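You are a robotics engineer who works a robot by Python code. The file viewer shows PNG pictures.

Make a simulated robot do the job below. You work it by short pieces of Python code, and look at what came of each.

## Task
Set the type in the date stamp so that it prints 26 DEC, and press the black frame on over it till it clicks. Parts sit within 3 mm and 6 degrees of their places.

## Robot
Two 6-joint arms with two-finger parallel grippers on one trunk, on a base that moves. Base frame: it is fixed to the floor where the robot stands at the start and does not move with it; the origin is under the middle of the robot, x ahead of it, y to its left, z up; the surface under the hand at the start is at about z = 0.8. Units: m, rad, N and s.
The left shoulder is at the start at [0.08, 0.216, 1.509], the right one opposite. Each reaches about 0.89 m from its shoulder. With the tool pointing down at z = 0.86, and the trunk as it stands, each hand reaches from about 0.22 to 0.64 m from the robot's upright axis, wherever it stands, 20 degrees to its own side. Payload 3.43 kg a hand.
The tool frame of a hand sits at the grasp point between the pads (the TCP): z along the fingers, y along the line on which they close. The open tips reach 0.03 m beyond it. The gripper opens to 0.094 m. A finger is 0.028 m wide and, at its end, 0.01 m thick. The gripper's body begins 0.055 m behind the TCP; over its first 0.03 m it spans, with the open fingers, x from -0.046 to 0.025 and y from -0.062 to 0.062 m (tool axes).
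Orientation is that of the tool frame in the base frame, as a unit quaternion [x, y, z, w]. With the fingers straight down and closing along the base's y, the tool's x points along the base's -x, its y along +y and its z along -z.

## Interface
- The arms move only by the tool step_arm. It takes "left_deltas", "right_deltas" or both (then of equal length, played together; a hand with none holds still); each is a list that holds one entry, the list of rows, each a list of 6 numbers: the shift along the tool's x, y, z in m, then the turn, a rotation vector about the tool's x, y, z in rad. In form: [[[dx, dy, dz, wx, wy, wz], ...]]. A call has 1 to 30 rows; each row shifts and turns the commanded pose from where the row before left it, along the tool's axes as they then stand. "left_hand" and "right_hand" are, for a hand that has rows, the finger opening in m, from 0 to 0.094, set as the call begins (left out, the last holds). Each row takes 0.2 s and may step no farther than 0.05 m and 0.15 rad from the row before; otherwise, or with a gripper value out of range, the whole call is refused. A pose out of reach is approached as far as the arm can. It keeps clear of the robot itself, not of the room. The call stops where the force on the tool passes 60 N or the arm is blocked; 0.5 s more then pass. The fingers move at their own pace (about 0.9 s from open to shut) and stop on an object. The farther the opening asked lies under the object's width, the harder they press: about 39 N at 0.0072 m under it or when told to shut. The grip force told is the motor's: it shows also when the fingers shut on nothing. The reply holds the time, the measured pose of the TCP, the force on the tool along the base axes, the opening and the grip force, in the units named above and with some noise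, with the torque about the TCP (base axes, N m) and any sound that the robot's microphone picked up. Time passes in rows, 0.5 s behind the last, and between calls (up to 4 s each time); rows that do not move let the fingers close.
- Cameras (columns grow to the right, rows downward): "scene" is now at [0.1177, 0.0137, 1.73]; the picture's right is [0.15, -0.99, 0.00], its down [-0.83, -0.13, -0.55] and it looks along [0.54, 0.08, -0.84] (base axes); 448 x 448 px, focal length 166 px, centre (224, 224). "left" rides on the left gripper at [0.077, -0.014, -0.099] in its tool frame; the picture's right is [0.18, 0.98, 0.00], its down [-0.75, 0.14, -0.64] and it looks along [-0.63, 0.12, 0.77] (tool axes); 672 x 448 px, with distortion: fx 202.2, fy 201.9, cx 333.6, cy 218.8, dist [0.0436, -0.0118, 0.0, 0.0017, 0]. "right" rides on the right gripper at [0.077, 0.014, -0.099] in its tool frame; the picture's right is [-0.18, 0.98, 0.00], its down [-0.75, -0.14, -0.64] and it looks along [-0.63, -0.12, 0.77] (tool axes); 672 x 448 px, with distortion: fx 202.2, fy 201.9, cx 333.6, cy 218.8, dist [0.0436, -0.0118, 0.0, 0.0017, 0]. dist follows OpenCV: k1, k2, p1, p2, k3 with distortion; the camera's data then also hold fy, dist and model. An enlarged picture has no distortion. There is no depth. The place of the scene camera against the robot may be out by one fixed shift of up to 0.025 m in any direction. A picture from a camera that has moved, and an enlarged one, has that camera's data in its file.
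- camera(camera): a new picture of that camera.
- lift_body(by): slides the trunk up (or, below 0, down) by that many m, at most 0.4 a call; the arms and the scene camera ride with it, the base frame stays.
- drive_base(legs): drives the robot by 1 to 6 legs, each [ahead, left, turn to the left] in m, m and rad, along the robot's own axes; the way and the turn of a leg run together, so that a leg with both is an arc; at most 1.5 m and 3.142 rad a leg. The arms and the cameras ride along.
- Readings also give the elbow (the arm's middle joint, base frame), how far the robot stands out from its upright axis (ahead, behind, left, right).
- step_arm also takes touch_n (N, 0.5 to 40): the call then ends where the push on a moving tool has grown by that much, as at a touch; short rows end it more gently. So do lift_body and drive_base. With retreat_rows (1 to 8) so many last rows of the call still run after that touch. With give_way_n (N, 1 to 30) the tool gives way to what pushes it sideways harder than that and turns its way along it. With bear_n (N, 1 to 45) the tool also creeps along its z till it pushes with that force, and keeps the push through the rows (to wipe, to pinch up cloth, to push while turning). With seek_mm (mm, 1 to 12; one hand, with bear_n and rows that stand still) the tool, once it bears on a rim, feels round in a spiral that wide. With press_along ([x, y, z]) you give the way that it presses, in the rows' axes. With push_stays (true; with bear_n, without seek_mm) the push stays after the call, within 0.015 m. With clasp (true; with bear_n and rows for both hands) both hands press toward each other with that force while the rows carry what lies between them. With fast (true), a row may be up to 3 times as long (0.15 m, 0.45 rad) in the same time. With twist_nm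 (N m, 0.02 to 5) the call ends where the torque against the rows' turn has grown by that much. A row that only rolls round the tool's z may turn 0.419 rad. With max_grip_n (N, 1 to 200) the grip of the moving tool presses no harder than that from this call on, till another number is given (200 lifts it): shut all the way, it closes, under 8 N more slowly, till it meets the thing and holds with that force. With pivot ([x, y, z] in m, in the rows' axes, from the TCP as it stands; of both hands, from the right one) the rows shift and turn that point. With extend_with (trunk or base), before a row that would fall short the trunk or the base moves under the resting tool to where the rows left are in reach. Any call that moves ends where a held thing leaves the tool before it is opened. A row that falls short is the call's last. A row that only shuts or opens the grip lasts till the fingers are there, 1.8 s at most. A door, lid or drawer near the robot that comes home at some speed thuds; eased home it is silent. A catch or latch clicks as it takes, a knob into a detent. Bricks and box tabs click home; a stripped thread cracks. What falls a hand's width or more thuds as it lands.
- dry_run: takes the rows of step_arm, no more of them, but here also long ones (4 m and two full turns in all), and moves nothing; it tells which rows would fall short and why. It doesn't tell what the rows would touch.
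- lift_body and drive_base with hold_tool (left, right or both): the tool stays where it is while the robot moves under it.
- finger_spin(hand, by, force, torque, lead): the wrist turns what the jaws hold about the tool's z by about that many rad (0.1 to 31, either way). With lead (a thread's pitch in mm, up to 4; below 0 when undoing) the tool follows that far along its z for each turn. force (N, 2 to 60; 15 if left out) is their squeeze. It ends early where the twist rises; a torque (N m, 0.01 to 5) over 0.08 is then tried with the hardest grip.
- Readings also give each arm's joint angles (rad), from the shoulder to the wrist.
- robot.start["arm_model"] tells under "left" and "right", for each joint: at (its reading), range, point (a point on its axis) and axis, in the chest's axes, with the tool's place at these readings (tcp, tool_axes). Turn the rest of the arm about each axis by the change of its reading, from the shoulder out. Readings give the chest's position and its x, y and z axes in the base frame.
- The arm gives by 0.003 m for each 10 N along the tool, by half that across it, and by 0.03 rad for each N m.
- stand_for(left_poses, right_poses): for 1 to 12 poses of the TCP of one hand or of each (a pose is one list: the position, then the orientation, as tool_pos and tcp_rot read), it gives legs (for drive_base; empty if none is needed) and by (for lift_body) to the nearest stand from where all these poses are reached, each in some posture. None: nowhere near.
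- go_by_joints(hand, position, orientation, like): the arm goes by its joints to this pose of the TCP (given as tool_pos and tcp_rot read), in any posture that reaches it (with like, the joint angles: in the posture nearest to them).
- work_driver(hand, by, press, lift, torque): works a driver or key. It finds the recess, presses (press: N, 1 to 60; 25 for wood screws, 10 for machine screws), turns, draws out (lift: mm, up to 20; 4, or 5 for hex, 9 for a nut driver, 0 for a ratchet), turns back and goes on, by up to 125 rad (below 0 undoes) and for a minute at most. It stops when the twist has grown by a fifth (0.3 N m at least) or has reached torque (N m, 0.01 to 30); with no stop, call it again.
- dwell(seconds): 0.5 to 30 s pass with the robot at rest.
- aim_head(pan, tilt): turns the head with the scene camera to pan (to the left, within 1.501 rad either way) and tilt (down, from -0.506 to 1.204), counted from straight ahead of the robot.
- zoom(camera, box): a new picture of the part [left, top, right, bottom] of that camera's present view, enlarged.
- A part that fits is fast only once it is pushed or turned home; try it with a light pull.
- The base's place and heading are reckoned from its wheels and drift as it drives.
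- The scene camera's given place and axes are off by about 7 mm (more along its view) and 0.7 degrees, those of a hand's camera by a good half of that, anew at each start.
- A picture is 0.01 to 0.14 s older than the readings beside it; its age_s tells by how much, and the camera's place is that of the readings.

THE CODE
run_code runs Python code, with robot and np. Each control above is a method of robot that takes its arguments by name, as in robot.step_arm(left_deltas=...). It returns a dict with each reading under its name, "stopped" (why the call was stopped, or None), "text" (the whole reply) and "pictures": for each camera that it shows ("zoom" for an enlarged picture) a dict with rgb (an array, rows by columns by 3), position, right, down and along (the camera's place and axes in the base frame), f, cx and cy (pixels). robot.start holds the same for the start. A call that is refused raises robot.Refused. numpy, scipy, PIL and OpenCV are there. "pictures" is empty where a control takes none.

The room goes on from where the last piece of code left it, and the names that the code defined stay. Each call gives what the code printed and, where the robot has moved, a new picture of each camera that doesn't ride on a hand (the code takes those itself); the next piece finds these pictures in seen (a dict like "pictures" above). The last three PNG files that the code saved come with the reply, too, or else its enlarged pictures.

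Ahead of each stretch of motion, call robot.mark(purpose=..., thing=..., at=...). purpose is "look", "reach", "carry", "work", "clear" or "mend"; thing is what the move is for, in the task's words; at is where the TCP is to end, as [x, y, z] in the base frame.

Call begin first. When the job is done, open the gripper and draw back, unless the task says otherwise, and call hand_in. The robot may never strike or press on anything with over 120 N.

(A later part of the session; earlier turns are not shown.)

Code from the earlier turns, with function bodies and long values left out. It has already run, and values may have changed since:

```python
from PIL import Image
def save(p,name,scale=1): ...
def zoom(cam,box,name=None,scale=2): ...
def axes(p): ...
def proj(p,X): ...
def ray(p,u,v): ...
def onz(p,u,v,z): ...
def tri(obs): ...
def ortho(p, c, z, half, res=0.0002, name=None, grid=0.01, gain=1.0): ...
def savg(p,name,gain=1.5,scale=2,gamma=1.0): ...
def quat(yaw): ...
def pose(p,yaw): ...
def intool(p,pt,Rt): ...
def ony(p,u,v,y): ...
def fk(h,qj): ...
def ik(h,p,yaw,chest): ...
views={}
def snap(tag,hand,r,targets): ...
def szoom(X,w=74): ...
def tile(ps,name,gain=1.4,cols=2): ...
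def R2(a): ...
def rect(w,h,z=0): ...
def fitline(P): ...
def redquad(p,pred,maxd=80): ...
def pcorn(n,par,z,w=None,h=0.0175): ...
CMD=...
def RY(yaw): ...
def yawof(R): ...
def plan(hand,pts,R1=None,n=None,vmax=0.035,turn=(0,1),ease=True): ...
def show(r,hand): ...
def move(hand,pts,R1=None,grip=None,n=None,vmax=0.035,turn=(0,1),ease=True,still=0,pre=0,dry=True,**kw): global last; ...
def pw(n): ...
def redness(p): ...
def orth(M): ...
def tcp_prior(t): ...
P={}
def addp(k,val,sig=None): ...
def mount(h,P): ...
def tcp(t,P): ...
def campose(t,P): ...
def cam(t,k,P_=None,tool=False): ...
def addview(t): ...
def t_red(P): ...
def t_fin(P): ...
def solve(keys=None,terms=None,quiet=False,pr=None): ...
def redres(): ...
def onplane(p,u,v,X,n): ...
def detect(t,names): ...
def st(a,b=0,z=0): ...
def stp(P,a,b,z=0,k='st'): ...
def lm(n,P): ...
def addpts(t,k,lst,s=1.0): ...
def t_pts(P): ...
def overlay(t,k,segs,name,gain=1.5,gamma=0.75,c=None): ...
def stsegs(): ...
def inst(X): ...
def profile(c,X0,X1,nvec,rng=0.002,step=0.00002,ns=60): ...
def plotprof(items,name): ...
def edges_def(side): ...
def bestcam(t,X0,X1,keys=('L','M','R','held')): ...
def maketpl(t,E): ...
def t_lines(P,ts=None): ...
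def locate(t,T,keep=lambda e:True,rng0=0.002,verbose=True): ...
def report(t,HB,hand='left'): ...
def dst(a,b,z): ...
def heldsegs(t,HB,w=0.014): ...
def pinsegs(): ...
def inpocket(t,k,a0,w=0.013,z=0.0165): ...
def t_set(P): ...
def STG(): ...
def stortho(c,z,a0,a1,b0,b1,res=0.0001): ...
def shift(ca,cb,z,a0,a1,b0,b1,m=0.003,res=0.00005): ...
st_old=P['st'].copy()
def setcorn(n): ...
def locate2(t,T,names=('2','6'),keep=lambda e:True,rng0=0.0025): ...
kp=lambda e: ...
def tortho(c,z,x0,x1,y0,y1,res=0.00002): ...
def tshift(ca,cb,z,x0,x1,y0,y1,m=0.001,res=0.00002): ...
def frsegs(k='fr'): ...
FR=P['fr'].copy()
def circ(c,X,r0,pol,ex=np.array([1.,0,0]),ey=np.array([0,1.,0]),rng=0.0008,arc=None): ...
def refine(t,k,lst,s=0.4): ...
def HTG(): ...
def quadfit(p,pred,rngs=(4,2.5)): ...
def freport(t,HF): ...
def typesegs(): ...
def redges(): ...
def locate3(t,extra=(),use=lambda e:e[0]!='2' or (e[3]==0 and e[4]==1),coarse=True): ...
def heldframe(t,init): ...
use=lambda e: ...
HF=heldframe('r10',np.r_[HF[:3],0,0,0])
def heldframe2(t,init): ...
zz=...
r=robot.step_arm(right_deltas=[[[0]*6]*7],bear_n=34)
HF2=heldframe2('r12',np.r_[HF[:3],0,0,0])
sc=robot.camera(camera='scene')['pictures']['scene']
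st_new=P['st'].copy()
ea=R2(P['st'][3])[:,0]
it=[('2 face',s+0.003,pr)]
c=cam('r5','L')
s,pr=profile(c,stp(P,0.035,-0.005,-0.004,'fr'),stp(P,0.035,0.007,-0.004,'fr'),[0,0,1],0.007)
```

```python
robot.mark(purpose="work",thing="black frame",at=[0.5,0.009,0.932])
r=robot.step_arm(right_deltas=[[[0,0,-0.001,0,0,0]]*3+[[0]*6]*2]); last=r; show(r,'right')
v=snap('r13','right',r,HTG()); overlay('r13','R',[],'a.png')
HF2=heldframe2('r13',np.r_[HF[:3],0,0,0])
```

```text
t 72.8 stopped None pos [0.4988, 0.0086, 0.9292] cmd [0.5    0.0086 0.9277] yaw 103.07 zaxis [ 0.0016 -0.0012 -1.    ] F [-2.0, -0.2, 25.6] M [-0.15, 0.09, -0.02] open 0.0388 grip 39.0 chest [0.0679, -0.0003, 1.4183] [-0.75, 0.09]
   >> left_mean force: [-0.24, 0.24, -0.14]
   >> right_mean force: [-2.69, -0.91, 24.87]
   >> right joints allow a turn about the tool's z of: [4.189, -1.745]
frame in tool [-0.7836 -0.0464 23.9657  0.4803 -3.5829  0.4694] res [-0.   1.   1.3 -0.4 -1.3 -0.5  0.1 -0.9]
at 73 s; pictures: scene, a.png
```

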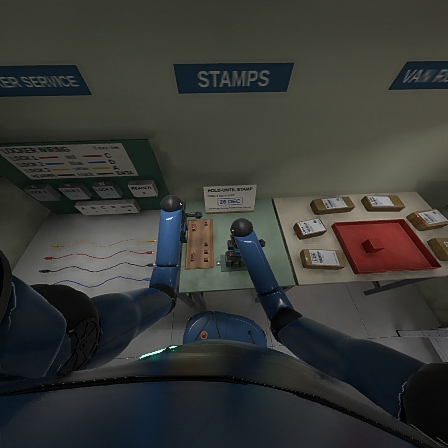

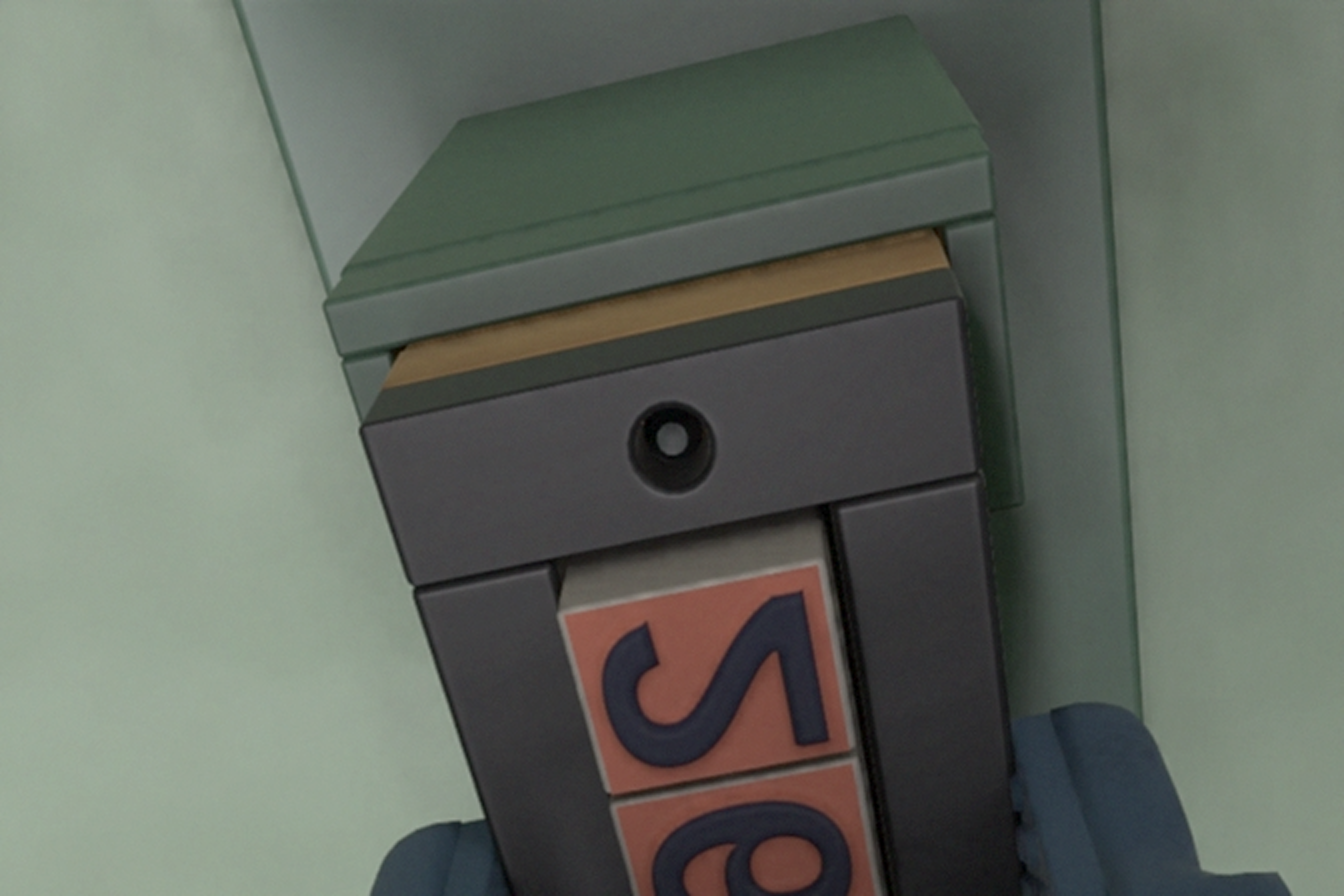

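```python
r=robot.step_arm(right_deltas=[[[0,0,-z,0,0,0] for z in (0.0025,0.0025,0.002,0.0015,0.001,0.0005)]+[[0]*6]*3]); last=r; show(r,'right')
v=snap('r14','right',r,HTG()); overlay('r14','R',[],'a.png')
HF2=heldframe2('r14',np.r_[HF[:3],0,0,0])
print('type against the hand',tshift(cam('r13','M',tool=True),cam('r14','M',tool=True),0.017,0.008,0.03,-0.007,0.007,m=0.002))
sc=robot.camera(camera='scene')['pictures']['scene']; savg(szoom(st(0.01,0,0),26),'b.png',1.8,2,0.7)
```

```text
t 74.7 stopped None pos [0.4989, 0.0086, 0.9292] cmd [0.5    0.0086 0.9277] yaw 103.07 zaxis [ 0. -0. -1.] F [-0.6, -0.6, 5.2] M [-0.02, -0.05, 0.01] open 0.0387 grip 38.6 chest [0.0708, 0.0001, 1.4185] [-0.75, 0.09]
   >> left_mean force: [-0.26, 0.15, -0.04]
   >> right_mean force: [-0.71, -0.07, 4.74]
   >> right joints allow a turn about the tool's z of: [4.189, -1.745]
frame in tool [-0.7577 -0.0143 23.9955 -0.2198 -2.7073 -0.185 ] res [ 0.1  0.8  0.9 -0.4 -1.  -0.3 -0.1 -0.7]
type against the hand (array([0.04, 0.06]), 0.95)
at 75 s; pictures: scene, a.png, b.png
```

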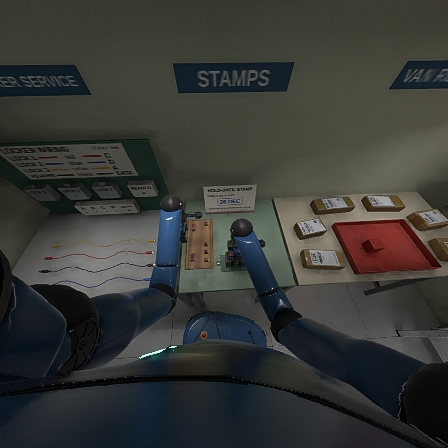

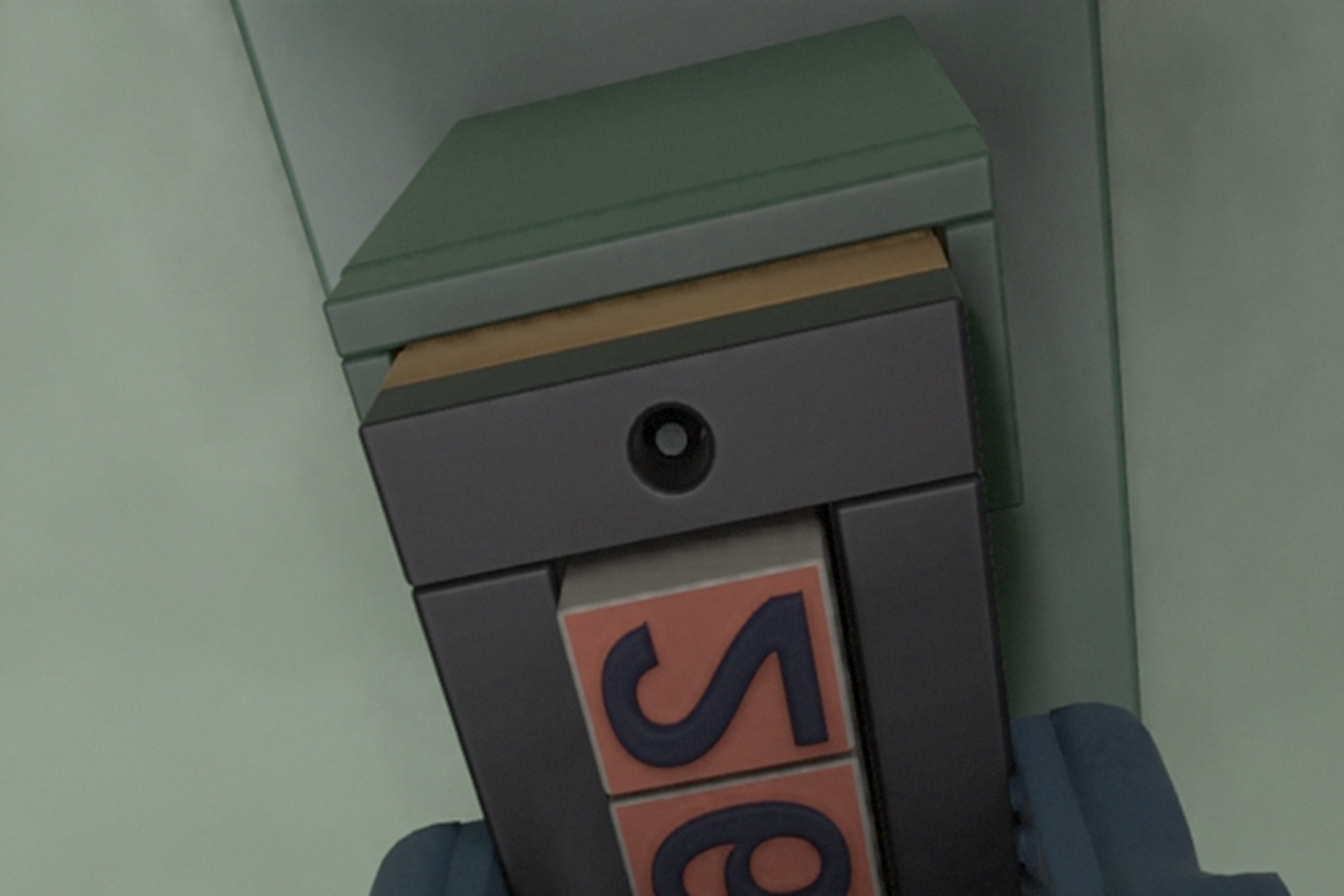

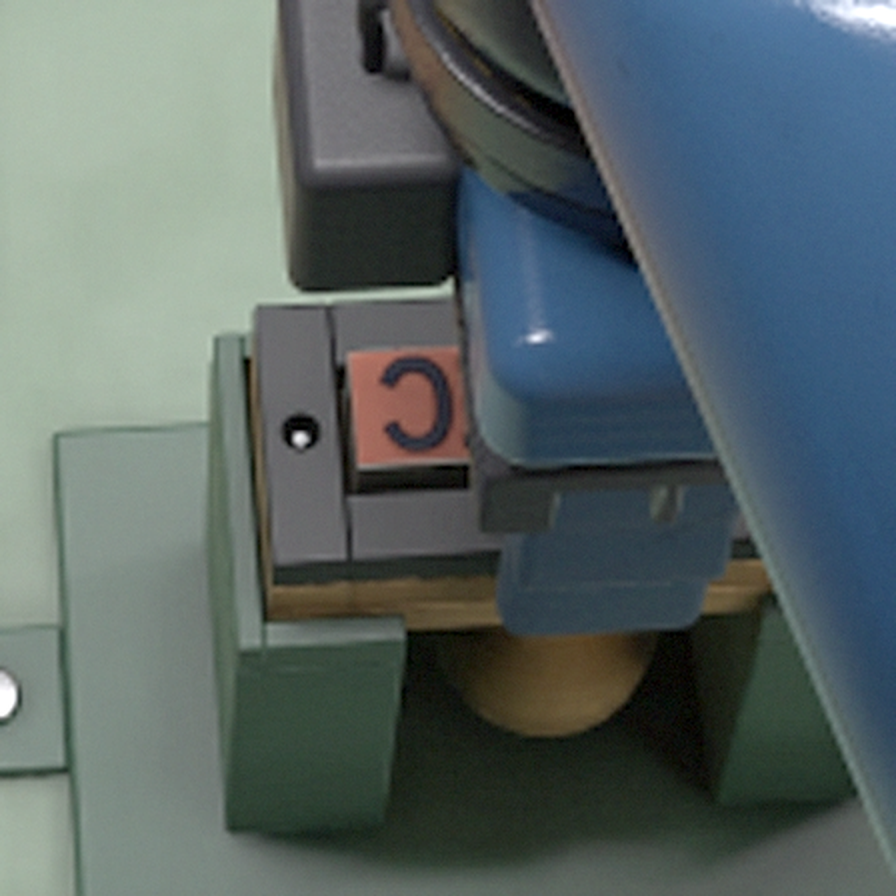

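```python
r=robot.step_arm(right_deltas=[[[0,0,-z,0,0,0] for z in (0.002,0.0018,0.0012)]+[[0]*6]*2]); last=r; show(r,'right')
v=snap('r15','right',r,HTG()); overlay('r15','R',[],'a.png')
HF2=heldframe2('r15',np.r_[HF[:3],0,0,0])
print('type against the hand',tshift(cam('r13','M',tool=True),cam('r15','M',tool=True),0.017,0.008,0.03,-0.007,0.007,m=0.002))
sc=robot.camera(camera='scene')['pictures']['scene']; savg(szoom(st(0.01,0,0),26),'b.png',1.8,2,0.7)
```

```text
t 75.8 stopped None pos [0.5006, 0.009, 0.931] cmd [0.5    0.0086 0.9277] yaw 103.07 zaxis [-0.0019  0.0041 -1.    ] F [0.7, 3.1, -2.2] M [0.2, 0.0, 0.03] open 0.0387 grip 39.0 chest [0.0718, -0.0001, 1.4183] [-0.75, 0.09]
   >> left_mean force: [0.46, 0.06, -0.18]
   >> right_mean force: [0.08, 2.94, -3.48]
   >> right joints allow a turn about the tool's z of: [4.189, -1.745]
frame in tool [-0.7993 -0.0455 24.0058  0.1547 -3.4839  0.3942] res [ 0.   1.   1.2 -0.4 -1.3 -0.4  0.  -0.9]
type against the hand (array([0.06, 0.04]), 0.95)
at 76 s; pictures: scene, a.png, b.png
```

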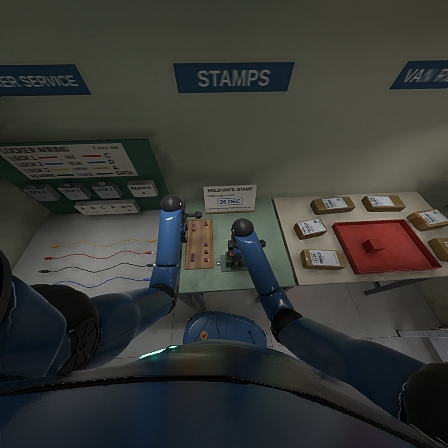

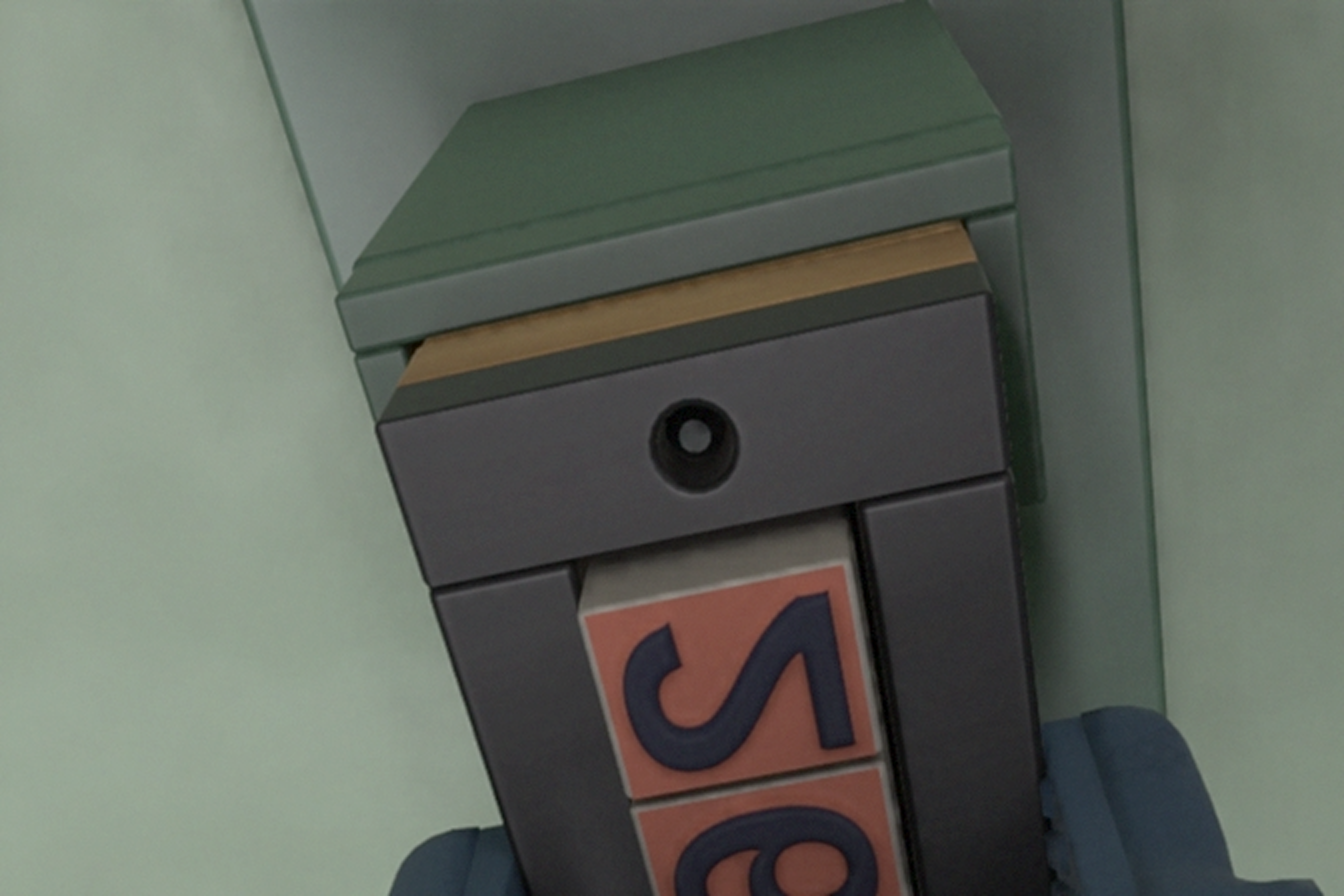

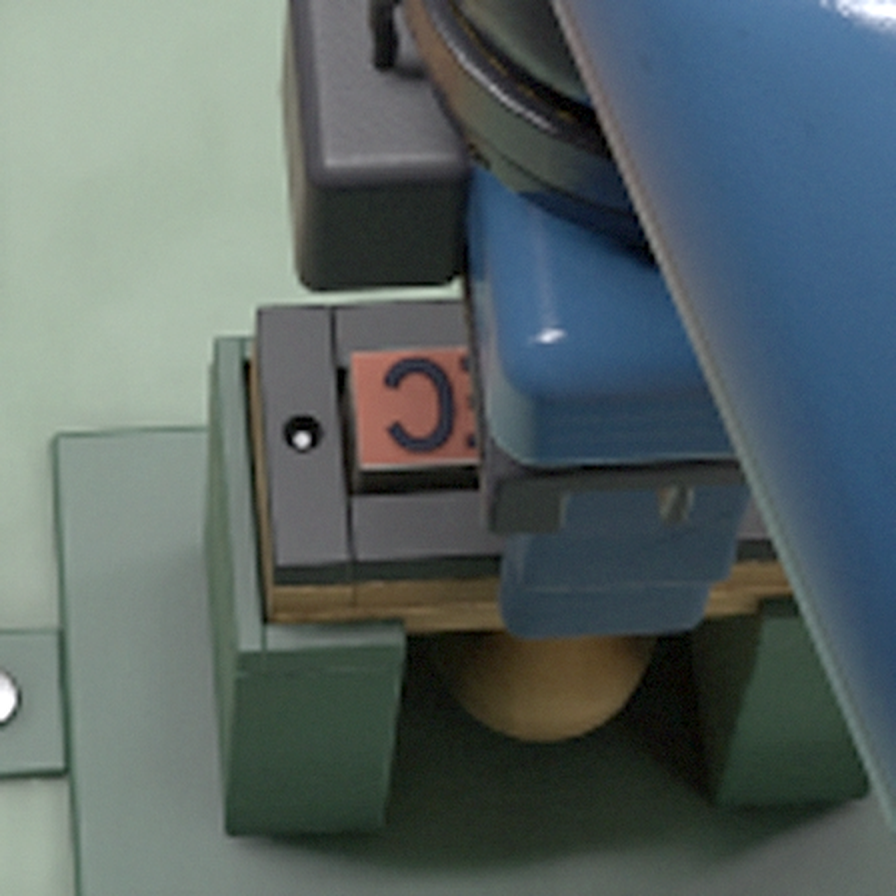

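```python
r=robot.step_arm(right_deltas=[[[-0.0002,0,z,0,0,0] for z in (0.0017,0.0012)]]); show(r,'right')
robot.mark(purpose="clear",thing="black frame",at=[0.59,-0.16,0.958])
r=robot.step_arm(right_deltas=[[[0]*6]],right_hand=0.07); show(r,'right')
CMD['right'][0]=np.array([0.5,0.009,r['right_tool_pos'][2]])
p0=CMD['right'][0]; pts=[(0.5,0.009,0.954),(0.52,-0.04,0.954),(0.59,-0.16,0.958)]
if r['right_opening']>0.06:
    r=move('right',pts,n=10)
sc=robot.camera(camera='scene')['pictures']['scene']
views['s6']=dict(hand='scene',full=sc,z={'stamp':szoom(st(0,0,0),32)}); savg(views['s6']['z']['stamp'],'a.png',1.7,2,0.8)
savg(szoom((0.6,0.1,0.82),110),'b.png',1.6)
im=stortho(cam('s6','stamp'),P['zs'][0],-0.055,0.055,-0.028,0.03); Image.fromarray(np.clip(im[:,::-1]*1.7,0,255).astype(np.uint8)).save('c.png')
```

```text
t 76.5 stopped None pos [0.5, 0.0089, 0.9296] cmd [0.5    0.0086 0.9277] yaw 103.07 zaxis [-0.0028 -0.0003 -1.    ] F [-0.2, 1.5, 0.3] M [-0.02, -0.01, 0.0] open 0.0387 grip 38.8 chest [0.0714, -0.0006, 1.4184] [-0.75, 0.09]
   >> right joints allow a turn about the tool's z of: [4.189, -1.745]
t 77.3 stopped None pos [0.5002, 0.0083, 0.9294] cmd [0.5    0.0086 0.9277] yaw 103.32 zaxis [-0.0028 -0.0003 -1.    ] F [0.0, 0.3, 0.9] M [0.04, 0.0, -0.02] open 0.0696 grip 0.1 chest [0.0713, -0.0003, 1.4179] [-0.75, 0.09]
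   >> left_mean force: [0.09, -0.11, 0.2]
   >> right_mean force: [-0.14, 0.64, 0.11]
   >> right joints allow a turn about the tool's z of: [4.189, -1.745]
dry: 10 rows; every row is in reach
t 79.7 stopped None pos [0.5877, -0.1618, 0.9588] cmd [ 0.59  -0.16   0.958] yaw 103.40 zaxis [-0.0016  0.0012 -1.    ] F [0.1, -0.5, 0.1] M [-0.01, -0.04, -0.01] open 0.0696 grip 0.0 chest [0.0712, -0.0001, 1.4179] [-0.75, 0.09]
   >> right joints allow a turn about the tool's z of: [4.538, -1.222]
at 80 s; pictures: scene, a.png, b.png, c.png
```

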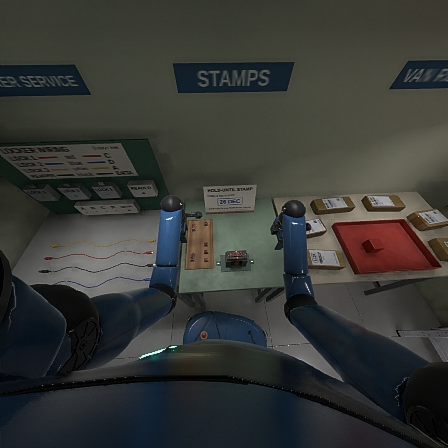

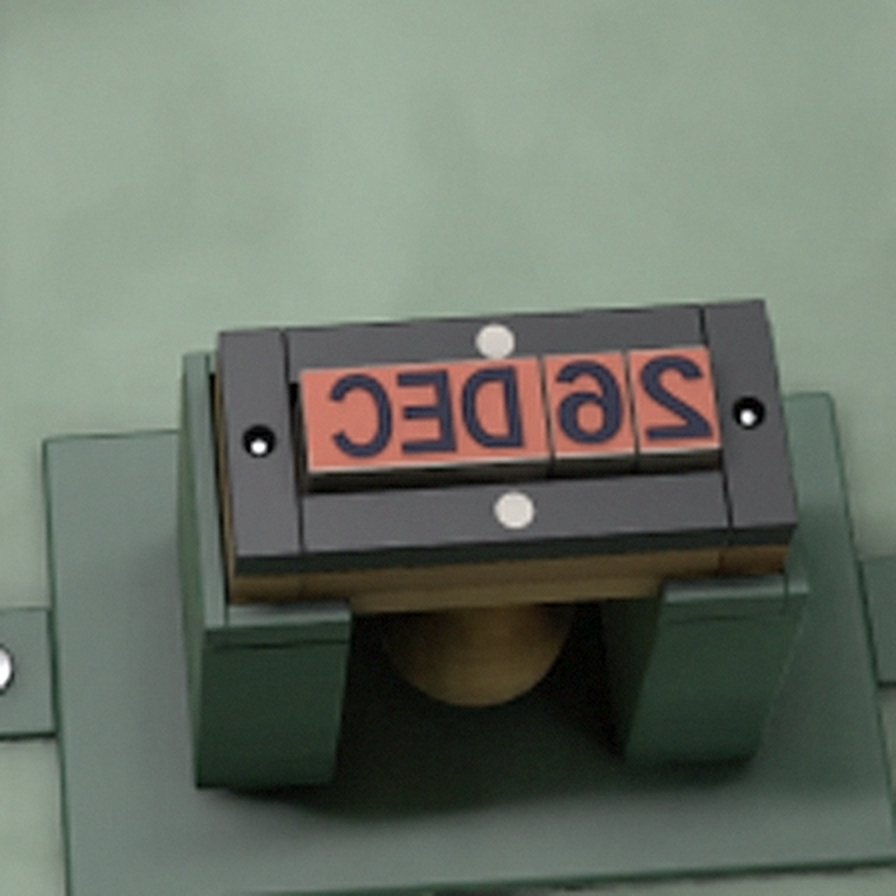

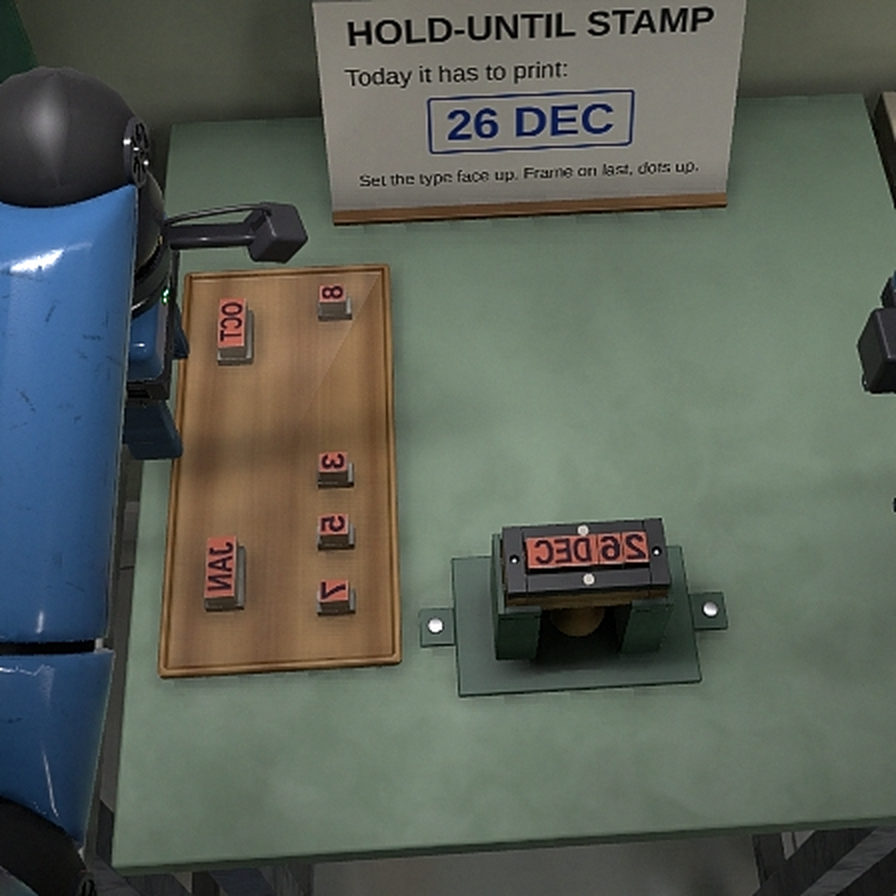

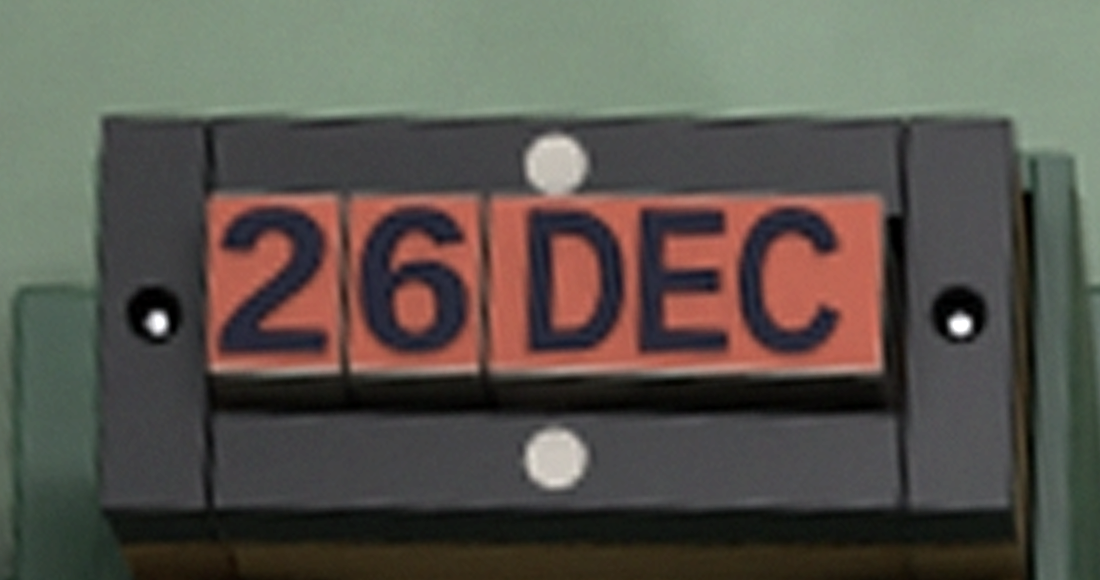

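Request:
hand_in()

```text
Handed in.
```

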